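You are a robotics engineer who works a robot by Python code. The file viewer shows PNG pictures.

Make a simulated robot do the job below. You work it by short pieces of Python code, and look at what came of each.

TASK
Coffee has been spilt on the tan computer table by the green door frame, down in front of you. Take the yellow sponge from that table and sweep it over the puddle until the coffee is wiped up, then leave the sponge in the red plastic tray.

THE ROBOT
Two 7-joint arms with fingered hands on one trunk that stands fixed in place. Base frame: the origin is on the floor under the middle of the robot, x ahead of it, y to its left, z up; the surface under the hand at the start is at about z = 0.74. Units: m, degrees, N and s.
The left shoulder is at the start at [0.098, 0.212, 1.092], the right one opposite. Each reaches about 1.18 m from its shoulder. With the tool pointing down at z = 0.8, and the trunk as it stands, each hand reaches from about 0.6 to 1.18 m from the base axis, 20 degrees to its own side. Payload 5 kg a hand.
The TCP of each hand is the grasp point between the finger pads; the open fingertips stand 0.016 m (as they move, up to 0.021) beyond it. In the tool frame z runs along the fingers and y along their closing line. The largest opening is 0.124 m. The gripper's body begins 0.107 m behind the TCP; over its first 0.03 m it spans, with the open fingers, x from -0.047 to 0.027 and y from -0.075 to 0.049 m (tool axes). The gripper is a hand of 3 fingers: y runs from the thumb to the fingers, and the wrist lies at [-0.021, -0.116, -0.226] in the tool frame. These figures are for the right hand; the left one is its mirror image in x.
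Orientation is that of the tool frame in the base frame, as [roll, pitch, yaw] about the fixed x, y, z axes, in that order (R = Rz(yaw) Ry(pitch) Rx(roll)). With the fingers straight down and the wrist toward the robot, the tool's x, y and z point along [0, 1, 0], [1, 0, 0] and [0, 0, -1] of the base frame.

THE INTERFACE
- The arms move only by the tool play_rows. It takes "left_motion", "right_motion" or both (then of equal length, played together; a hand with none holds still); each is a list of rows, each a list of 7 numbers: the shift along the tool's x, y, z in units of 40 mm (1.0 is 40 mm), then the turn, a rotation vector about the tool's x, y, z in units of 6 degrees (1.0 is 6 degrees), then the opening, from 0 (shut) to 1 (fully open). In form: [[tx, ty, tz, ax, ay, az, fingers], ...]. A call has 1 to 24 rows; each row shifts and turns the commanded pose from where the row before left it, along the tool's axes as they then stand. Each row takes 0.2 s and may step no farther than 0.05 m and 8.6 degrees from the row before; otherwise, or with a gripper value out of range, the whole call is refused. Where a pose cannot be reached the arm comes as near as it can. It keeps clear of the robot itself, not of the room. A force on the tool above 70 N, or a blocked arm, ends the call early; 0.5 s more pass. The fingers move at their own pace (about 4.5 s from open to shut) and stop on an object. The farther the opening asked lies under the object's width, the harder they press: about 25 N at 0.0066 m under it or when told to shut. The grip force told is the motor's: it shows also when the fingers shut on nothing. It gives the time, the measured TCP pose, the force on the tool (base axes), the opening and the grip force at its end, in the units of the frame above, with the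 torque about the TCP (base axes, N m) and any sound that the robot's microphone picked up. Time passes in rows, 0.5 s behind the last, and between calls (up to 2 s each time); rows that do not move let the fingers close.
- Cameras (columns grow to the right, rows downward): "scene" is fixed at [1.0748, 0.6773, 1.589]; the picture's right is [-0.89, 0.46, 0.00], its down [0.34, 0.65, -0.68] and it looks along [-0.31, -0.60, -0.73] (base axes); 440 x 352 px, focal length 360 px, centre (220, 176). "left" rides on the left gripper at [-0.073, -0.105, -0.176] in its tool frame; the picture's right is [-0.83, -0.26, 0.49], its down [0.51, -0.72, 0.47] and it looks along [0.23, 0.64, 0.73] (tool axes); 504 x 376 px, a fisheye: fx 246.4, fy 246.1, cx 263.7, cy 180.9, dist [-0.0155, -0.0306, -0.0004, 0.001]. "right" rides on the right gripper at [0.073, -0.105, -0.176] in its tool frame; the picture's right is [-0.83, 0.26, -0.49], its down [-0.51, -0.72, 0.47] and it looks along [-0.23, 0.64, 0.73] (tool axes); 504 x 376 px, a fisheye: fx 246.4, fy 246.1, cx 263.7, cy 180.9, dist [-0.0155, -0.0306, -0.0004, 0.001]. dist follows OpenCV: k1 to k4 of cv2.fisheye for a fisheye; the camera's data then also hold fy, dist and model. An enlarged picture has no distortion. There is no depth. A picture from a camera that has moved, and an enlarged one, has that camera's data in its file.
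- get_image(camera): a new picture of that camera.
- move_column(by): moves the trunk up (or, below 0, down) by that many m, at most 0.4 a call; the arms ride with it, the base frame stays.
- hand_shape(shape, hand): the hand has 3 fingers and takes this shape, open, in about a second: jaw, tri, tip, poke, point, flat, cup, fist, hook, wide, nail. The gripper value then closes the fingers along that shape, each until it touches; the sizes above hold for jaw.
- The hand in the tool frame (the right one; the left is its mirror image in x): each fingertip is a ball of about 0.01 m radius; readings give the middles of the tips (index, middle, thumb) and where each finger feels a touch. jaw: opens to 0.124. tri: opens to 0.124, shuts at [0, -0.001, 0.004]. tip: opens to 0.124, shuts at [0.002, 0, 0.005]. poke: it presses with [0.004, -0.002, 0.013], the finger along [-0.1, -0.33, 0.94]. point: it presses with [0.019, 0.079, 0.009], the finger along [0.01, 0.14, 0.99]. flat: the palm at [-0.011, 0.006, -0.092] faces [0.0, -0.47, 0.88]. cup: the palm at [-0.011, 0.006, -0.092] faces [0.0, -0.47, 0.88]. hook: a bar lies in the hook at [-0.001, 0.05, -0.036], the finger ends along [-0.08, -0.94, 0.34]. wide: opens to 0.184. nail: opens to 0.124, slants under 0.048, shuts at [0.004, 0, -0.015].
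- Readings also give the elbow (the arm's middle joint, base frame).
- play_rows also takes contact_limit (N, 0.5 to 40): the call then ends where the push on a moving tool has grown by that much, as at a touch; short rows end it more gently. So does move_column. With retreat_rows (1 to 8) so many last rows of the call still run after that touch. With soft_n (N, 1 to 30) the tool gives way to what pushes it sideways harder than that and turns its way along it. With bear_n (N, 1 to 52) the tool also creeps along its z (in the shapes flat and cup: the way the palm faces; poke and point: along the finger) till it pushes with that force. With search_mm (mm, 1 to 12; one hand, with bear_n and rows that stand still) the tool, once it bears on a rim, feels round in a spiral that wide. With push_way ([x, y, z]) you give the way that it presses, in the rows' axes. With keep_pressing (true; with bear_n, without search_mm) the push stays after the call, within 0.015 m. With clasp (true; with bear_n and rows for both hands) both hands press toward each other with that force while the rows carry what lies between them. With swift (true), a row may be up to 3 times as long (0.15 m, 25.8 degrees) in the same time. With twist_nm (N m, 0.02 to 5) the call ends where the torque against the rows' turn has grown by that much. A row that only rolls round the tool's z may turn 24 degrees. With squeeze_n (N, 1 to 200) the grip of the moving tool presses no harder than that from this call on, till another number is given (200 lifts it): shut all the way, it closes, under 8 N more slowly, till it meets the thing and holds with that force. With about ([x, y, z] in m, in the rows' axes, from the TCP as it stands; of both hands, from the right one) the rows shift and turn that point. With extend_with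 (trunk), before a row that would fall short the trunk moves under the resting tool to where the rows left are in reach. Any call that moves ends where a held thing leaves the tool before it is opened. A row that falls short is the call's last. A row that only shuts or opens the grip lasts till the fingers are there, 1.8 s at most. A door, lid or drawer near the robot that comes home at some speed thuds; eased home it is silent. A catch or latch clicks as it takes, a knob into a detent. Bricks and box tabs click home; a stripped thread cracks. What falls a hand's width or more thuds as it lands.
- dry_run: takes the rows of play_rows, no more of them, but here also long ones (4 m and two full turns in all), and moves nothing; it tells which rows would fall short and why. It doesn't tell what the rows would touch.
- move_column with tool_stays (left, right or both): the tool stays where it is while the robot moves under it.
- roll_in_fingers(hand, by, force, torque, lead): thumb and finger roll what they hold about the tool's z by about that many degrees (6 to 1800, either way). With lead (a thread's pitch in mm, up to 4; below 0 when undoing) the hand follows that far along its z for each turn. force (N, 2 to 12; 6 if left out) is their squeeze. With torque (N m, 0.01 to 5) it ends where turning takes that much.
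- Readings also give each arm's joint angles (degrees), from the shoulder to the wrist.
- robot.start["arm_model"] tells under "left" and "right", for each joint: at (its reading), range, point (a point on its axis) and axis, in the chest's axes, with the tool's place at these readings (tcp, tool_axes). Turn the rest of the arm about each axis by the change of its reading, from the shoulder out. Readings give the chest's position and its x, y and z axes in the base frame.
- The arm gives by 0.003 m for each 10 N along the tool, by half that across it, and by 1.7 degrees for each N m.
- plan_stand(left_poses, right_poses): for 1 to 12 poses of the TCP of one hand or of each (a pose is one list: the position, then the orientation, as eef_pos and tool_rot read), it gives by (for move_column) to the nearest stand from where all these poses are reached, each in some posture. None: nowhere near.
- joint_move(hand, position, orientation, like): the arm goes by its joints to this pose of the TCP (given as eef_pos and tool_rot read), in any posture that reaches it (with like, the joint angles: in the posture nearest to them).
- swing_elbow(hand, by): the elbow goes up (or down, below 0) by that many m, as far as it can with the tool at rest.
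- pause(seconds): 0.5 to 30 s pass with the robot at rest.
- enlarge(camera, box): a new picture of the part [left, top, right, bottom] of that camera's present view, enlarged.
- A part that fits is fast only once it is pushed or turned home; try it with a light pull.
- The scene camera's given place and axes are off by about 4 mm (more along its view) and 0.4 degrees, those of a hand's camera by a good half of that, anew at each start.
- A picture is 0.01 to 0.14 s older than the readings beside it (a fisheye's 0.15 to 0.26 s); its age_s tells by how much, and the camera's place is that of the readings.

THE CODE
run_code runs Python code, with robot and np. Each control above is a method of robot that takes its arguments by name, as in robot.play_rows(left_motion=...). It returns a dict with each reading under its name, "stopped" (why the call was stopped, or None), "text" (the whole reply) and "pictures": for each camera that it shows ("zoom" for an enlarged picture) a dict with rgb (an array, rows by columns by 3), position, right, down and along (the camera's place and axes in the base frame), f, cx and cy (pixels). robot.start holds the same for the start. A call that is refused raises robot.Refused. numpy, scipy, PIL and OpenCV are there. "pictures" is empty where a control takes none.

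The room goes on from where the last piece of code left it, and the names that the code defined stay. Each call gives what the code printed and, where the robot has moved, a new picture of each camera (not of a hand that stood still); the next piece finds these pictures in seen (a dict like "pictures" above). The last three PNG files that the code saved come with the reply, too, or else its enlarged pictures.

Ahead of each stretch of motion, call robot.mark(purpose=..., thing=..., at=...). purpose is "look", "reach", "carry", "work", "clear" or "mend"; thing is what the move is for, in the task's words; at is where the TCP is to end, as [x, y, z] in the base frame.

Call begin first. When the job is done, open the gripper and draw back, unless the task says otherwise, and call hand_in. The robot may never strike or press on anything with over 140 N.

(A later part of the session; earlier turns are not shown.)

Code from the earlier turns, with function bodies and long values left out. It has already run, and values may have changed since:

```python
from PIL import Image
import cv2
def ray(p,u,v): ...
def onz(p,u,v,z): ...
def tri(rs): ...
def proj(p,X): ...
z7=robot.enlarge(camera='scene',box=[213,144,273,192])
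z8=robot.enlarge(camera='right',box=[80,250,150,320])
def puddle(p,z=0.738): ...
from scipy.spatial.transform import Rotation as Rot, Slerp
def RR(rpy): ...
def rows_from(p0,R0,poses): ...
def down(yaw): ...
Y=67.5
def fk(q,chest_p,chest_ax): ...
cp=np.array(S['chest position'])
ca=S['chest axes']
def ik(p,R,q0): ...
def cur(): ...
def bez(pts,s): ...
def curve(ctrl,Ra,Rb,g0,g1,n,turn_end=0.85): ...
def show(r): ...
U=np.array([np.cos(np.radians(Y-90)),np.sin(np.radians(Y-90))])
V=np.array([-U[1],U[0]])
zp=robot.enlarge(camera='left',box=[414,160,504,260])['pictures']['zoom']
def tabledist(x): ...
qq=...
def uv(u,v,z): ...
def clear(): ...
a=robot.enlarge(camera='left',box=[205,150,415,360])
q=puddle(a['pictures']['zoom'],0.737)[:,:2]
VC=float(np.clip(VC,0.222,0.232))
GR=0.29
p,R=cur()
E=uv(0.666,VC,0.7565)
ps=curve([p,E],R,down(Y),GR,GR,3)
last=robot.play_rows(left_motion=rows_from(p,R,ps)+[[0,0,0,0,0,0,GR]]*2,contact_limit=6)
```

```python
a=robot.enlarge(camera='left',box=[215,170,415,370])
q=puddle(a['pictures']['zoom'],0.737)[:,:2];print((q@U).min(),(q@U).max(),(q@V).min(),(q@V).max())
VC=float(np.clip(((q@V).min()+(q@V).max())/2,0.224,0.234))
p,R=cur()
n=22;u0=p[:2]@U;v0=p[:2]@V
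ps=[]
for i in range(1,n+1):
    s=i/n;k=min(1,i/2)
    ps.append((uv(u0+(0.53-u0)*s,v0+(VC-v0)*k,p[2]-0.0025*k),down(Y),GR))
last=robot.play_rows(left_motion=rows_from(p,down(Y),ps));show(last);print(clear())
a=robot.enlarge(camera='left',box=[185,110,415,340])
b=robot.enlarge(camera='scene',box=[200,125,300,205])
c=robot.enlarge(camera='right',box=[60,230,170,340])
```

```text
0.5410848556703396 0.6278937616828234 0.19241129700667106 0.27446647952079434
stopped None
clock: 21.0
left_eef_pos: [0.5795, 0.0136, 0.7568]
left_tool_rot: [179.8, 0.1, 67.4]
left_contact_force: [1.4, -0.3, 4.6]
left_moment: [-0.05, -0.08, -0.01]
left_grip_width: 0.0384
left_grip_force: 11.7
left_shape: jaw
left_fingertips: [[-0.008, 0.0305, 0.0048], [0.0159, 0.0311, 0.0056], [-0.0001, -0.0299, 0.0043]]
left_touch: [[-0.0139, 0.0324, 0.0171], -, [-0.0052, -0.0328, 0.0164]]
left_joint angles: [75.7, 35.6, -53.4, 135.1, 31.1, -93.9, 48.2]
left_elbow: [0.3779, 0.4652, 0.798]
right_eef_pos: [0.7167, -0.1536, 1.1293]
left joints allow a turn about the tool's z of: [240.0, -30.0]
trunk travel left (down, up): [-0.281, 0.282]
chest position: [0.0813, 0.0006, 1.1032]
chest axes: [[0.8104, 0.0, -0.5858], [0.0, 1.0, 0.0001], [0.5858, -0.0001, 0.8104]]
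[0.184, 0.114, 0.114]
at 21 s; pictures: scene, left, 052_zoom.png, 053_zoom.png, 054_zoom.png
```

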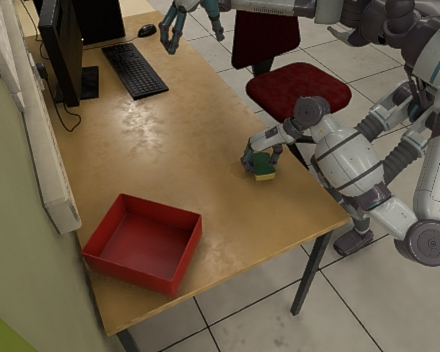

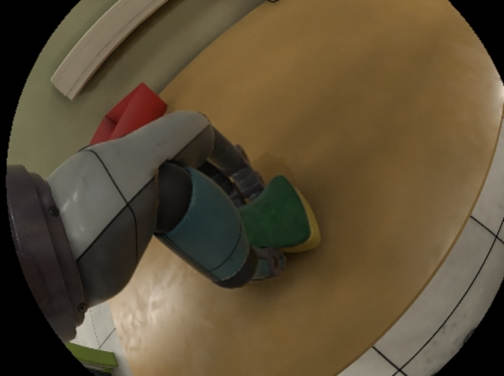

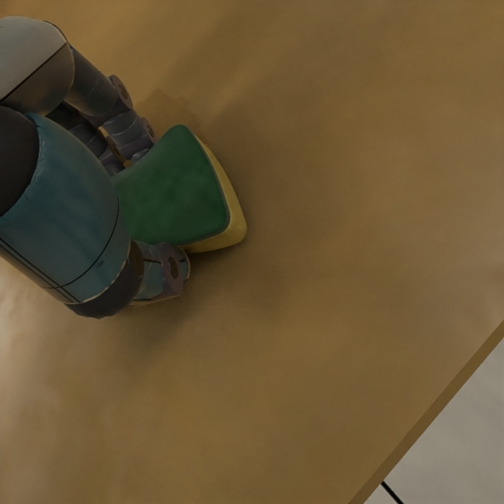

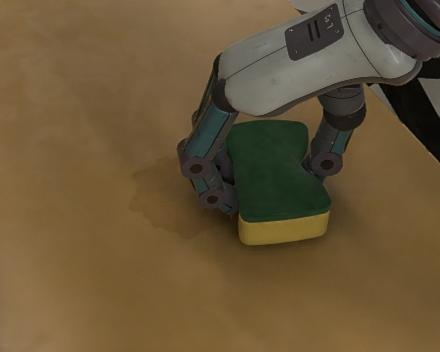

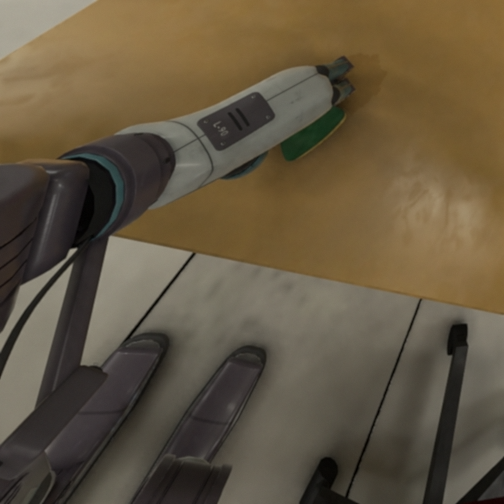

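```python
def sweep(u1,v1,n,dz=0.0):
    p,R=cur();u0=p[:2]@U;v0=p[:2]@V;ps=[]
    for i in range(1,n+1):
        s=i/n;k=min(1,i/3)
        ps.append((uv(u0+(u1-u0)*s,v0+(v1-v0)*k,p[2]+dz*k),down(Y),GR))
    return rows_from(p,down(Y),ps)
last=robot.play_rows(left_motion=sweep(0.69,0.231,22));show(last);print(clear())
a=robot.enlarge(camera='left',box=[205,166,415,376])
b=robot.enlarge(camera='scene',box=[200,130,290,202])
c=robot.enlarge(camera='right',box=[70,230,170,330])
```

```text
stopped None
clock: 26.2
left_eef_pos: [0.7238, -0.0512, 0.7572]
left_tool_rot: [-179.9, -0.4, 67.4]
left_contact_force: [-2.2, 0.0, 2.8]
left_moment: [-0.01, 0.04, 0.02]
left_grip_width: 0.0374
left_grip_force: 5.9
left_shape: jaw
left_fingertips: [[-0.0086, 0.0289, 0.0053], [0.0164, 0.0292, 0.0049], [0.0008, -0.0296, 0.0039]]
left_joint angles: [84.7, 24.2, -54.8, 111.9, 32.3, -87.9, 40.5]
left_elbow: [0.451, 0.3832, 0.8161]
right_eef_pos: [0.7166, -0.1534, 1.1294]
left joints allow a turn about the tool's z of: [220.0, -120.0]
trunk travel left (down, up): [-0.281, 0.282]
chest position: [0.0811, 0.0008, 1.1036]
chest axes: [[0.8107, -0.0001, -0.5855], [0.0, 1.0, -0.0001], [0.5855, 0.0001, 0.8107]]
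[0.105, 0.097, 0.119]
at 26 s; pictures: scene, left, 057_zoom.png, 058_zoom.png, 059_zoom.png
```

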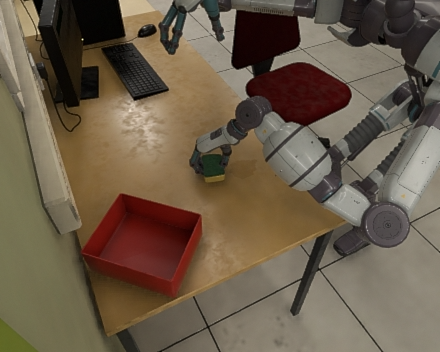

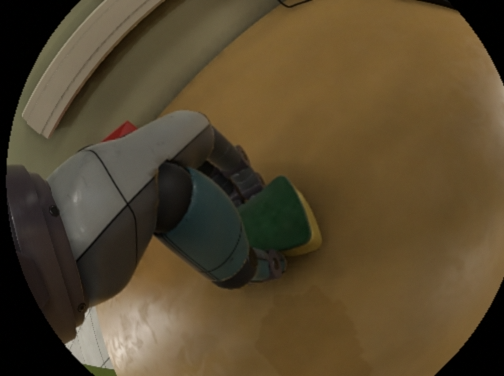

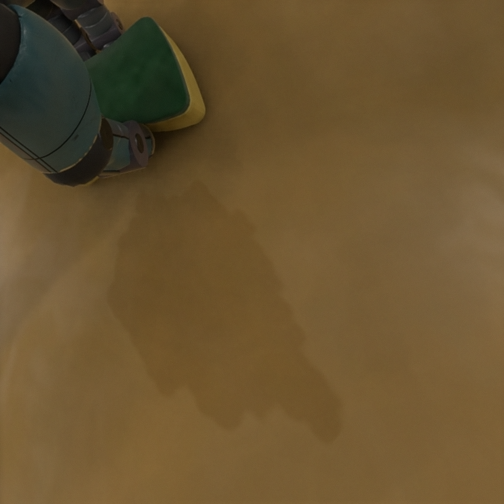

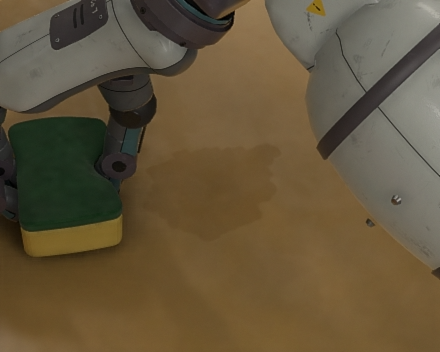

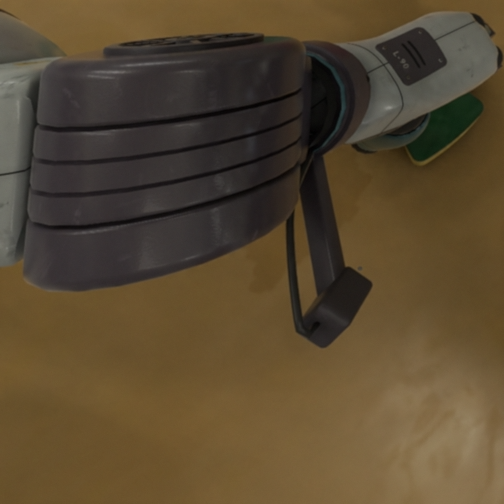

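```python
import glob,os
def rect(p,u0=0.48,u1=0.70,v0=0.13,v1=0.33,res=0.0005,z=0.737):
    us=np.arange(u0,u1,res);vs=np.arange(v1,v0,-res)
    UU,VV=np.meshgrid(us,vs)
    X=np.stack([UU*U[0]+VV*V[0],UU*U[1]+VV*V[1],np.full_like(UU,z)],-1)-p['position']
    d=X@p['along']
    return cv2.remap(p['rgb'],(p['cx']+p['f']*(X@p['right'])/d).astype(np.float32),(p['cy']+p['f']*(X@p['down'])/d).astype(np.float32),cv2.INTER_LINEAR)
A2=a['pictures']['zoom'];B2=b['pictures']['zoom']
f=glob.glob('**/053_zoom.png',recursive=True);print(f)
B1=dict(B2);k=440/100;B1.update(rgb=np.array(Image.open(f[0]).convert('RGB')),f=359.9*k,cx=(220-200)*k,cy=(176-125)*k)
def enh(im):
    im=cv2.GaussianBlur(im.astype(np.float32),(0,0),1.5);r=im[...,2]/(im[...,0]+1);m=np.median(r)
    return np.clip(128+(r-m)*1200,0,255).astype(np.uint8)
ims=[rect(x) for x in (B1,B2,A2)]
Image.fromarray(np.vstack([np.hstack(ims),np.hstack([np.repeat(enh(i)[...,None],3,2) for i in ims])])).save('rect.png')
def samp(im,u,v): 
    c=int((u-0.48)/0.0005);r=int((0.33-v)/0.0005);return im[r-8:r+8,c-5:c+5].reshape(-1,3).mean(0)
for im in ims: print(samp(im,0.618,0.228),samp(im,0.638,0.228),samp(im,0.618,0.228)/samp(im,0.638,0.228))
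for px in [(198,183),(108,298),(165,395),(230,430),(330,442),(342,400),(245,212)]:
    x=onz(A2,*px,0.737)[:2];print(px,round(x@U,4),round(x@V,4))
```

```text
['pics/053_zoom.png']
[108.05    81.2188  44.6375] [119.8375  92.6312  52.3   ] [0.9016 0.8768 0.8535]
[99.8875 76.4437 44.05  ] [87.8625 68.875  40.725 ] [1.1369 1.1099 1.0816]
[97.6    74.4062 38.4688] [84.25   64.825  34.8188] [1.1585 1.1478 1.1048]
(198, 183) 0.6278 0.2098
(108, 298) 0.5954 0.2789
(165, 395) 0.5559 0.2597
(230, 430) 0.5418 0.2352
(330, 442) 0.5335 0.1999
(342, 400) 0.5422 0.1896
(245, 212) 0.6073 0.193
at 26 s; pictures: rect.png
```

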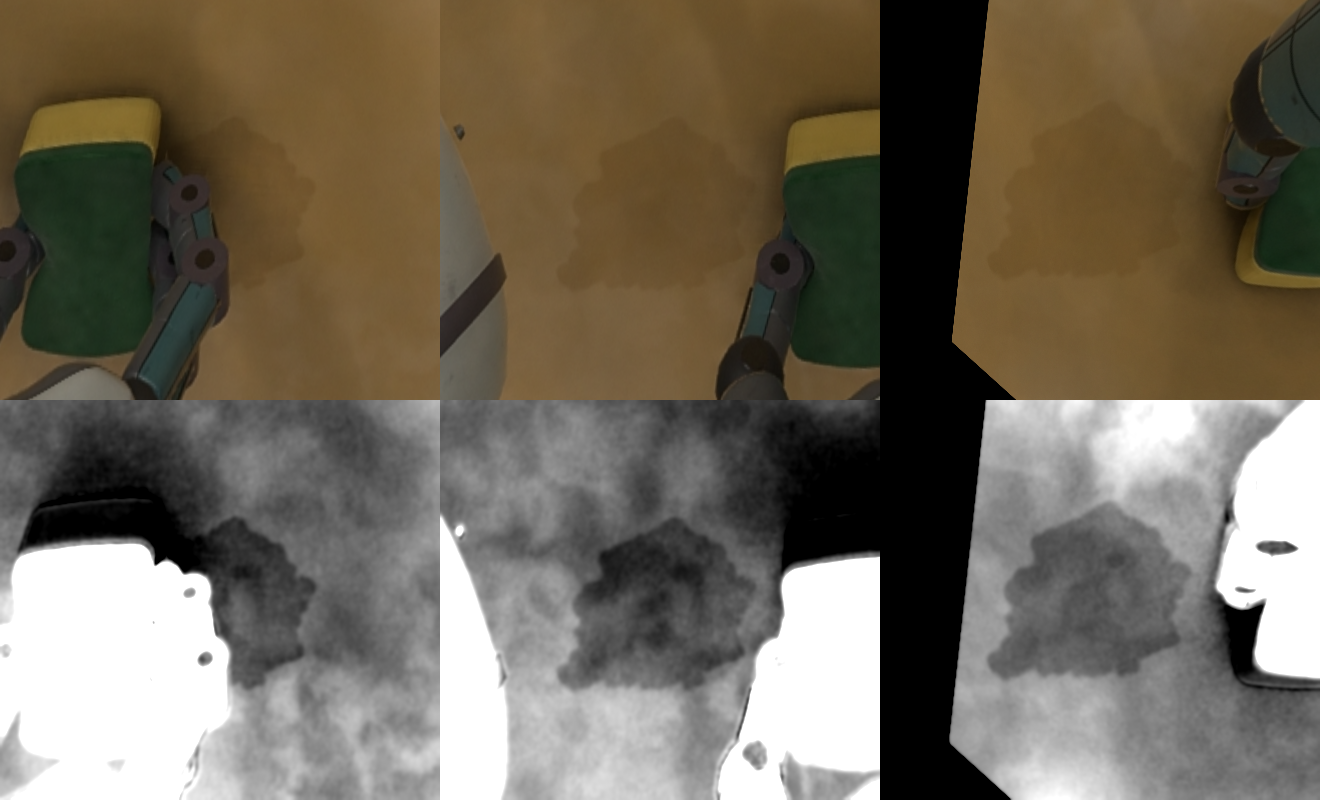

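```python
# edge contrast along the far boundary, in rectified scene pictures
edge=np.array([(240,120),(258,137),(278,147),(290,170),(312,185),(305,212),(300,235),(300,255),(275,262),(258,285)],float)
cen=np.array([222,205.])
def contrast(im,edge=edge,cen=cen):
    g=cv2.GaussianBlur(im.astype(np.float32),(0,0),2);out=[]
    for e in edge:
        n=(e-cen)/np.linalg.norm(e-cen)
        ts=np.r_[-18:-6,7:19]
        val=np.log(np.array([g[int(round((e+n*t)[1])),int(round((e+n*t)[0]))] for t in ts]))
        M=np.c_[np.ones(len(ts)),ts,ts<0]
        out.append(np.linalg.lstsq(M,val,rcond=None)[0][2])
    return np.median(out,0),np.array(out)[:,2]
print(contrast(ims[0]));print(contrast(ims[1]))
```

```text
(array([-0.0543, -0.0875, -0.1555]), array([-0.1307, -0.1987, -0.1587, -0.1006, -0.1778, -0.1554, -0.141 ,
       -0.1878, -0.0685, -0.1556]))
(array([-0.0669, -0.098 , -0.1401]), array([-0.1611, -0.1458, -0.1778, -0.1344, -0.2089, -0.1213, -0.1072,
       -0.2236, -0.0604, -0.1255]))
at 26 s; pictures: none, as the robot has not moved
```

```python
robot.mark(purpose='work',thing='coffee puddle',at=[float(x) for x in uv(0.52,0.222,0.7555)])
last=robot.play_rows(left_motion=sweep(0.52,0.222,16,dz=-0.0017));show(last);print(clear())
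b3=robot.enlarge(camera='scene',box=[200,130,290,202])['pictures']['zoom']
if last['stopped'] is None:
    robot.mark(purpose='work',thing='coffee puddle',at=[float(x) for x in uv(0.69,0.242,0.7555)])
    last=robot.play_rows(left_motion=sweep(0.69,0.242,16));show(last);print(clear())
a4=robot.enlarge(camera='left',box=[205,166,415,376])['pictures']['zoom']
b4=robot.enlarge(camera='scene',box=[200,130,290,202])['pictures']['zoom']
ims=[rect(x) for x in (b3,b4,a4)]
Image.fromarray(np.vstack([np.hstack(ims),np.hstack([np.repeat(enh(i)[...,None],3,2) for i in ims])])).save('rect.png')
print(contrast(ims[0]));print(contrast(ims[1]))
```

```text
stopped None
clock: 29.9
left_eef_pos: [0.5684, 0.0067, 0.7573]
left_tool_rot: [179.7, -0.3, 67.4]
left_contact_force: [2.9, -0.7, 8.3]
left_moment: [-0.06, 0.0, 0.0]
left_grip_width: 0.0347
left_grip_force: 0.5
left_shape: jaw
left_fingertips: [[-0.0079, 0.0325, 0.0061], [0.0152, 0.0316, 0.0054], [0.0002, -0.0274, 0.0034]]
left_touch: [[-0.0139, 0.0341, 0.018], -, [-0.0049, -0.0313, 0.0172]]
left_joint angles: [75.7, 34.7, -54.6, 136.1, 29.7, -95.3, 49.3]
left_elbow: [0.3766, 0.4608, 0.7869]
right_eef_pos: [0.7166, -0.1536, 1.1294]
left joints allow a turn about the tool's z of: [240.0, -30.0]
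trunk travel left (down, up): [-0.281, 0.282]
chest position: [0.0811, 0.0006, 1.1038]
chest axes: [[0.8108, 0.0001, -0.5853], [0.0, 1.0, 0.0001], [0.5853, -0.0001, 0.8108]]
[0.177, 0.11, 0.11]
stopped None
clock: 33.6
left_eef_pos: [0.7284, -0.0405, 0.7585]
left_tool_rot: [-179.7, -0.3, 67.4]
left_contact_force: [-3.5, 0.4, 8.6]
left_moment: [0.08, 0.27, -0.01]
left_grip_width: 0.0341
left_grip_force: 0.8
left_shape: jaw
left_fingertips: [[-0.0091, 0.0285, 0.005], [0.0174, 0.029, 0.0051], [-0.0002, -0.0332, 0.0054]]
left_touch: [-, -, [-0.0042, -0.0382, 0.0169]]
left_joint angles: [84.7, 25.2, -54.3, 111.8, 33.4, -87.4, 39.9]
left_elbow: [0.4477, 0.3864, 0.8155]
right_eef_pos: [0.7159, -0.1544, 1.1297]
left joints allow a turn about the tool's z of: [220.0, -50.0]
trunk travel left (down, up): [-0.281, 0.282]
chest position: [0.0815, 0.0003, 1.105]
chest axes: [[0.8111, -0.0001, -0.5849], [0.0, 1.0, -0.0001], [0.5849, 0.0001, 0.8111]]
[0.113, 0.103, 0.122]
(array([-0.0355, -0.052 , -0.088 ]), array([-0.1278, -0.0851, -0.1008, -0.0481, -0.0908, -0.0798, -0.0697,
       -0.1732, -0.0371, -0.1021]))
(array([-0.0437, -0.0699, -0.0879]), array([-0.1026, -0.0769, -0.0816, -0.0959, -0.2078, -0.0942, -0.127 ,
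        0.1276, -0.0661, -0.0287]))
at 34 s; pictures: scene, left, rect.png
```

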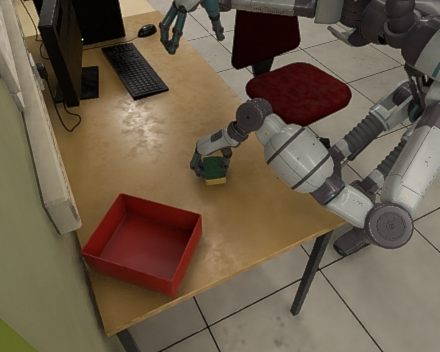

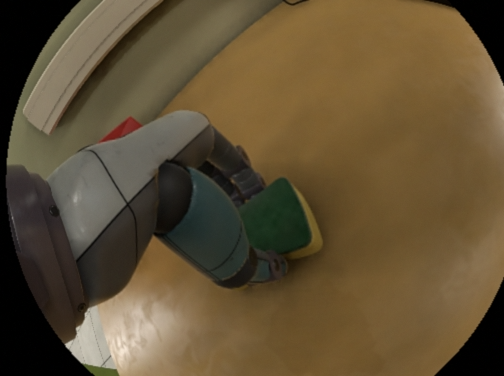

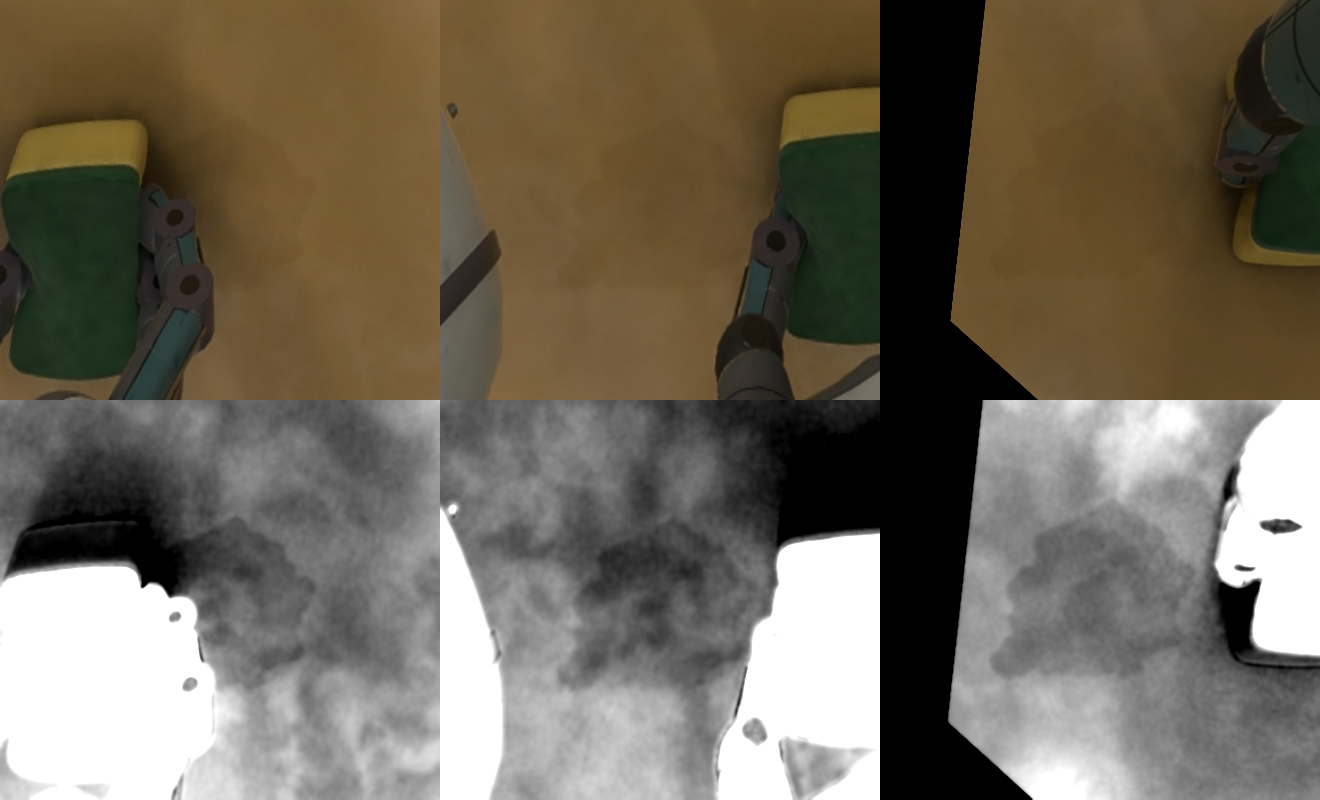

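```python
last=robot.pause(seconds=5);show(last)
a5=robot.enlarge(camera='left',box=[205,166,415,376])['pictures']['zoom']
b5=robot.enlarge(camera='scene',box=[200,130,290,202])['pictures']['zoom']
ims=[rect(x) for x in (b5,a5)]
Image.fromarray(np.vstack([np.hstack(ims),np.hstack([np.repeat(enh(i)[...,None],3,2) for i in ims])])).save('rect.png')
print(contrast(ims[0]))
```

```text
stopped None
clock: 38.6
left_eef_pos: [0.7285, -0.0405, 0.7585]
left_tool_rot: [-179.8, -0.3, 67.4]
left_contact_force: [-2.9, 0.9, 9.0]
left_mean force: [-2.84, 0.71, 8.9]
left_moment: [0.06, 0.26, 0.0]
left_grip_width: 0.0361
left_grip_force: 0.9
left_shape: jaw
left_fingertips: [[-0.0087, 0.0308, 0.0047], [0.0155, 0.0297, 0.0063], [-0.0002, -0.0332, 0.0054]]
left_touch: [-, -, [-0.0045, -0.0388, 0.0176]]
left_joint angles: [84.7, 25.2, -54.3, 111.8, 33.3, -87.4, 40.0]
left_elbow: [0.4477, 0.3864, 0.8155]
right_eef_pos: [0.7159, -0.1544, 1.1298]
trunk travel left (down, up): [-0.281, 0.282]
chest position: [0.0815, 0.0003, 1.105]
chest axes: [[0.8111, 0.0, -0.5849], [0.0, 1.0, -0.0001], [0.5849, 0.0001, 0.8111]]
(array([-0.0369, -0.0401, -0.0518]), array([-0.0678, -0.0078, -0.0496, -0.0541, -0.1619, -0.066 , -0.0863,
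        0.1588, -0.0269, -0.0193]))
at 39 s; pictures: scene, rect.png
```

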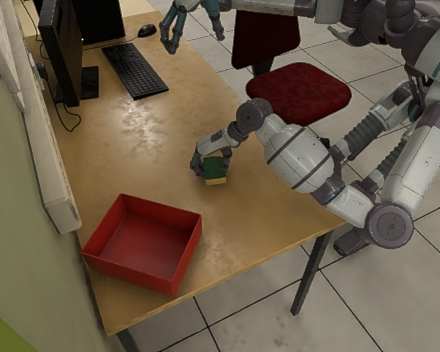

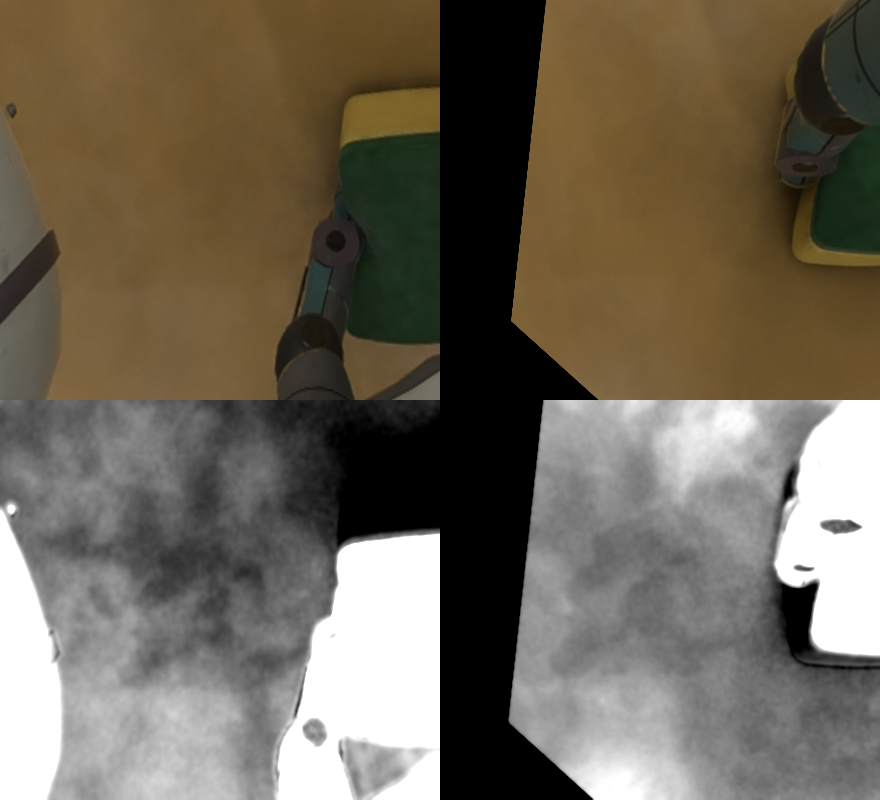

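```python
p,R=cur()
TC=np.array([1.002,0.137])
ps=curve([p,p+[0,0,0.17],[0.86,0.05,0.95],[*TC,1.0],[*TC,0.90],[*TC,0.782]],down(Y),down(50),GR,GR,22,turn_end=0.7)
nrm=np.array([.7071,.7071])
ok=True
for x,_,_ in ps:
    d=x[:2]@nrm-0.714
    if abs(d)<0.07: print(x,round(d,3),round(x[2]-0.027-0.828,3)); ok&=bool(x[2]-0.027-0.828>0.015)
rows=rows_from(p,down(Y),ps)
dr=robot.dry_run(left_motion=rows)['text'];print(dr,ok)
if ok and 'every row is in reach' in dr:
    robot.mark(purpose='carry',thing='yellow sponge',at=[*map(float,TC),0.762])
    last=robot.play_rows(left_motion=rows);show(last)
    a=robot.enlarge(camera='scene',box=[170,115,310,227])
    b=robot.enlarge(camera='scene',box=[70,180,220,300])
    c=robot.enlarge(camera='right',box=[50,190,200,340])
```

```text
[0.872  0.0544 0.9385] -0.059 0.084
[0.8998 0.0723 0.9429] -0.027 0.088
[0.9274 0.09   0.9421] 0.005 0.087
[0.9535 0.1066 0.9342] 0.036 0.079
[0.9752 0.1203 0.9176] 0.061 0.063
every row is in reach
left fingertips at the last pose, as now bent (base frame): [[1.021, 0.11, 0.773], [1.036, 0.129, 0.772], [0.978, 0.157, 0.773]] True
stopped None
clock: 43.3
left_eef_pos: [1.0037, 0.1365, 0.7793]
left_tool_rot: [179.8, -0.1, 49.7]
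left_contact_force: [0.0, 0.1, 0.9]
left_moment: [0.02, 0.02, 0.02]
left_grip_width: 0.0358
left_grip_force: 0.3
left_shape: jaw
left_fingertips: [[-0.0087, 0.0308, 0.0047], [0.0159, 0.0296, 0.0057], [0.0005, -0.0316, 0.0052]]
left_joint angles: [99.5, 21.7, -43.4, 59.6, 61.0, -69.3, -18.7]
left_elbow: [0.5155, 0.3642, 0.9141]
right_eef_pos: [0.7163, -0.1545, 1.1302]
left joints allow a turn about the tool's z of: [40.0, -130.0]
trunk travel left (down, up): [-0.281, 0.282]
chest position: [0.0809, 0.0005, 1.1031]
chest axes: [[0.8103, 0.0, -0.5861], [0.0, 1.0, 0.0], [0.5861, 0.0, 0.8103]]
at 43 s; pictures: scene, left, 073_zoom.png, 074_zoom.png, 075_zoom.png
```

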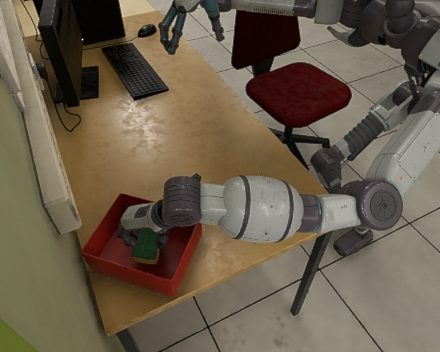

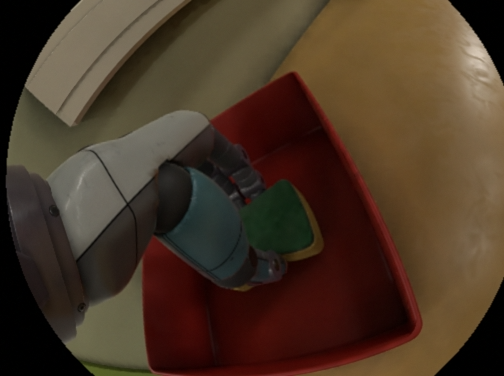

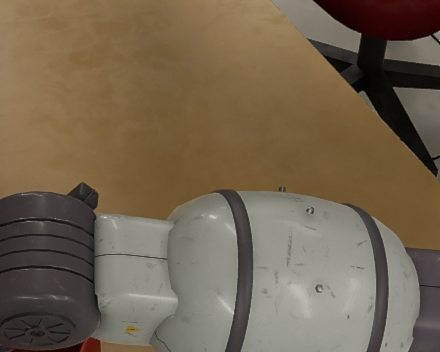

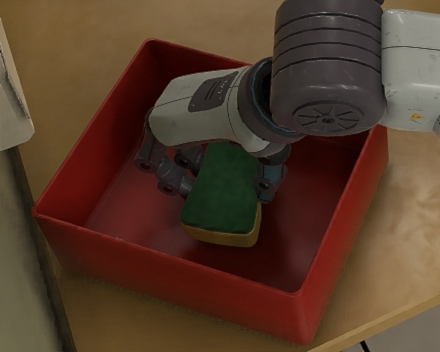

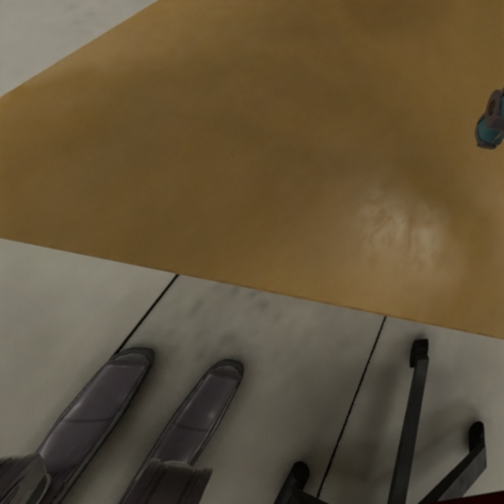

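```python
p,R=cur()
dz=p[2]-0.7615
last=robot.play_rows(left_motion=[[0,0,dz/4/0.04,0,0,0,GR]]*4,contact_limit=3);show(last)
```

```text
stopped stopped in row 4 (left hand): the force on the tool changed by as much as was asked; the commanded pose now lies on the row's line, as far along as the tool got
clock: 44.9
left_eef_pos: [1.0034, 0.1349, 0.7642]
left_tool_rot: [179.8, -0.1, 49.7]
left_contact_force: [1.0, -0.5, 1.8]
left_moment: [0.01, -0.01, -0.02]
left_grip_width: 0.0359
left_grip_force: 0.6
left_shape: jaw
left_fingertips: [[-0.0087, 0.0308, 0.0047], [0.0159, 0.0296, 0.0057], [0.0005, -0.0316, 0.0052]]
left_joint angles: [98.6, 21.3, -43.4, 59.0, 60.6, -68.2, -19.3]
left_elbow: [0.5158, 0.3605, 0.9061]
right_eef_pos: [0.7159, -0.1546, 1.1304]
left joints allow a turn about the tool's z of: [40.0, -130.0]
trunk travel left (down, up): [-0.281, 0.282]
chest position: [0.0805, 0.0005, 1.1032]
chest axes: [[0.8105, 0.0, -0.5857], [0.0, 1.0, 0.0], [0.5857, 0.0, 0.8105]]
stopped in row 4 (left hand): the force on the tool changed by as much as was asked; the commanded pose now lies on the row's line, as far along as the tool got
at 45 s; pictures: scene, left
```

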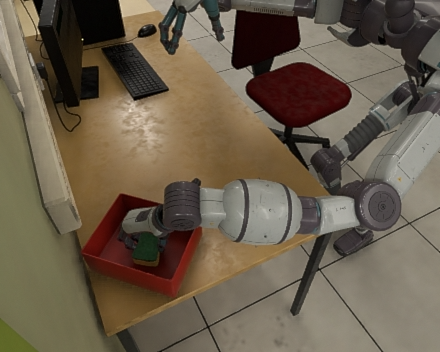

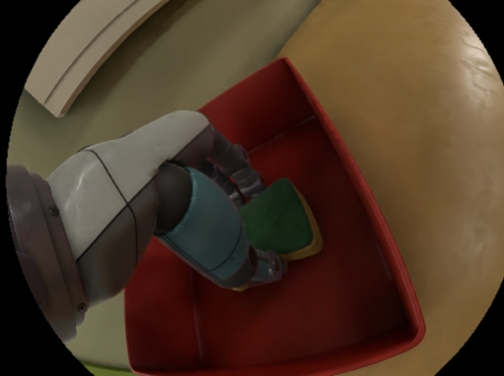

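```python
END=[0.80,0.30,1.0]
robot.mark(purpose='clear',thing='yellow sponge',at=END)
last=robot.play_rows(left_motion=[[0,0,0,0,0,0,0.74]]);show(last)
if last['left_grip_width']>0.08:
    p,R=cur()
    ps=curve([p,p+[0,0,0.17],p+[0,0,0.25],END],R,down(68),0.74,0.74,15)
    ps=[(x,(Q if x[2]>0.85 else R),(0.74 if x[2]<0.86 else 1.0)) for x,Q,g in ps]
    k=sum(x[2]<=0.85 for x,_,_ in ps);sl=Slerp([0,1],Rot.concatenate([R,down(68)]))
    ps=[(x,sl(max(0,(i+1-k)/(len(ps)-k))),g) for i,(x,Q,g) in enumerate(ps)]
    last=robot.play_rows(left_motion=rows_from(p,R,ps));show(last)
    a=robot.enlarge(camera='scene',box=[70,180,220,300])
    b=robot.enlarge(camera='right',box=[20,130,220,330])
    c=robot.enlarge(camera='scene',box=[160,120,310,240])
```

```text
stopped None
clock: 46.0
left_eef_pos: [1.0033, 0.1346, 0.7629]
left_tool_rot: [179.8, -0.1, 49.7]
left_contact_force: [-0.1, -0.3, -0.1]
left_mean force: [-0.38, 0.15, 0.49]
left_moment: [-0.03, 0.0, -0.01]
left_grip_width: 0.0932
left_grip_force: 0.0
left_shape: jaw
left_fingertips: [[-0.0094, 0.0553, 0.005], [0.0161, 0.0564, 0.005], [0.0009, -0.0578, 0.0037]]
left_joint angles: [98.6, 21.3, -43.4, 59.0, 60.6, -68.2, -19.3]
left_elbow: [0.5158, 0.3605, 0.9061]
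right_eef_pos: [0.7163, -0.1546, 1.1303]
left joints allow a turn about the tool's z of: [40.0, -130.0]
trunk travel left (down, up): [-0.281, 0.282]
chest position: [0.0808, 0.0005, 1.1031]
chest axes: [[0.8103, 0.0, -0.586], [0.0, 1.0, 0.0], [0.586, 0.0, 0.8103]]
stopped None
clock: 49.5
left_eef_pos: [0.7995, 0.2995, 1.001]
left_tool_rot: [-179.9, -0.3, 68.4]
left_contact_force: [-0.7, -0.1, 0.4]
left_moment: [-0.02, 0.05, 0.02]
left_grip_width: 0.118
left_grip_force: 0.0
left_shape: jaw
left_fingertips: [[-0.0086, 0.0707, 0.0037], [0.0165, 0.0717, 0.0046], [0.0001, -0.0726, 0.0015]]
left_joint angles: [97.2, 48.2, -31.3, 102.2, 65.2, -92.7, 13.4]
left_elbow: [0.4055, 0.5537, 0.9596]
right_eef_pos: [0.7161, -0.1545, 1.1303]
left joints allow a turn about the tool's z of: [170.0, -170.0]
trunk travel left (down, up): [-0.281, 0.282]
chest position: [0.0806, 0.0005, 1.1034]
chest axes: [[0.8105, 0.0001, -0.5857], [-0.0001, 1.0, 0.0], [0.5857, 0.0, 0.8105]]
at 50 s; pictures: scene, left, 081_zoom.png, 082_zoom.png, 083_zoom.png
```

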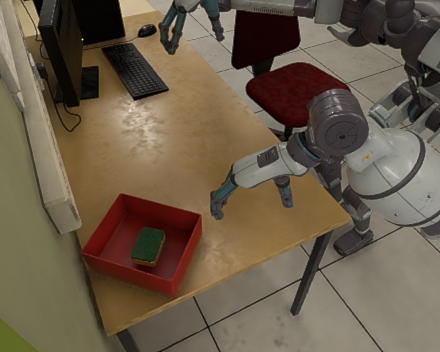

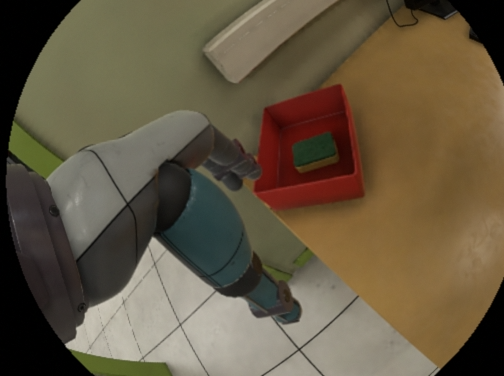

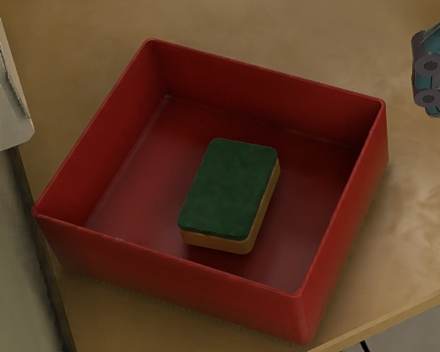

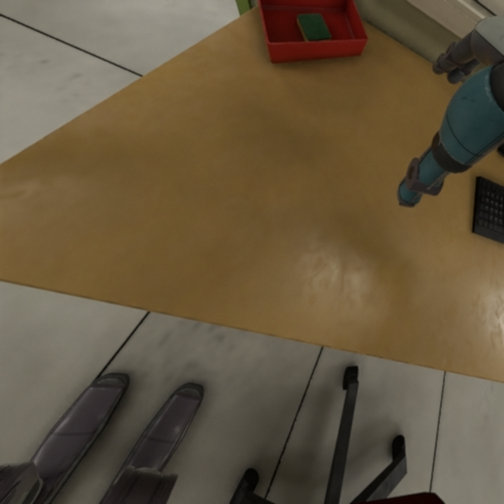

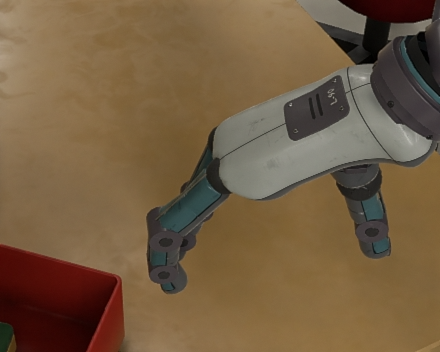

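Request:
hand_in()

```text
Handed in.
```

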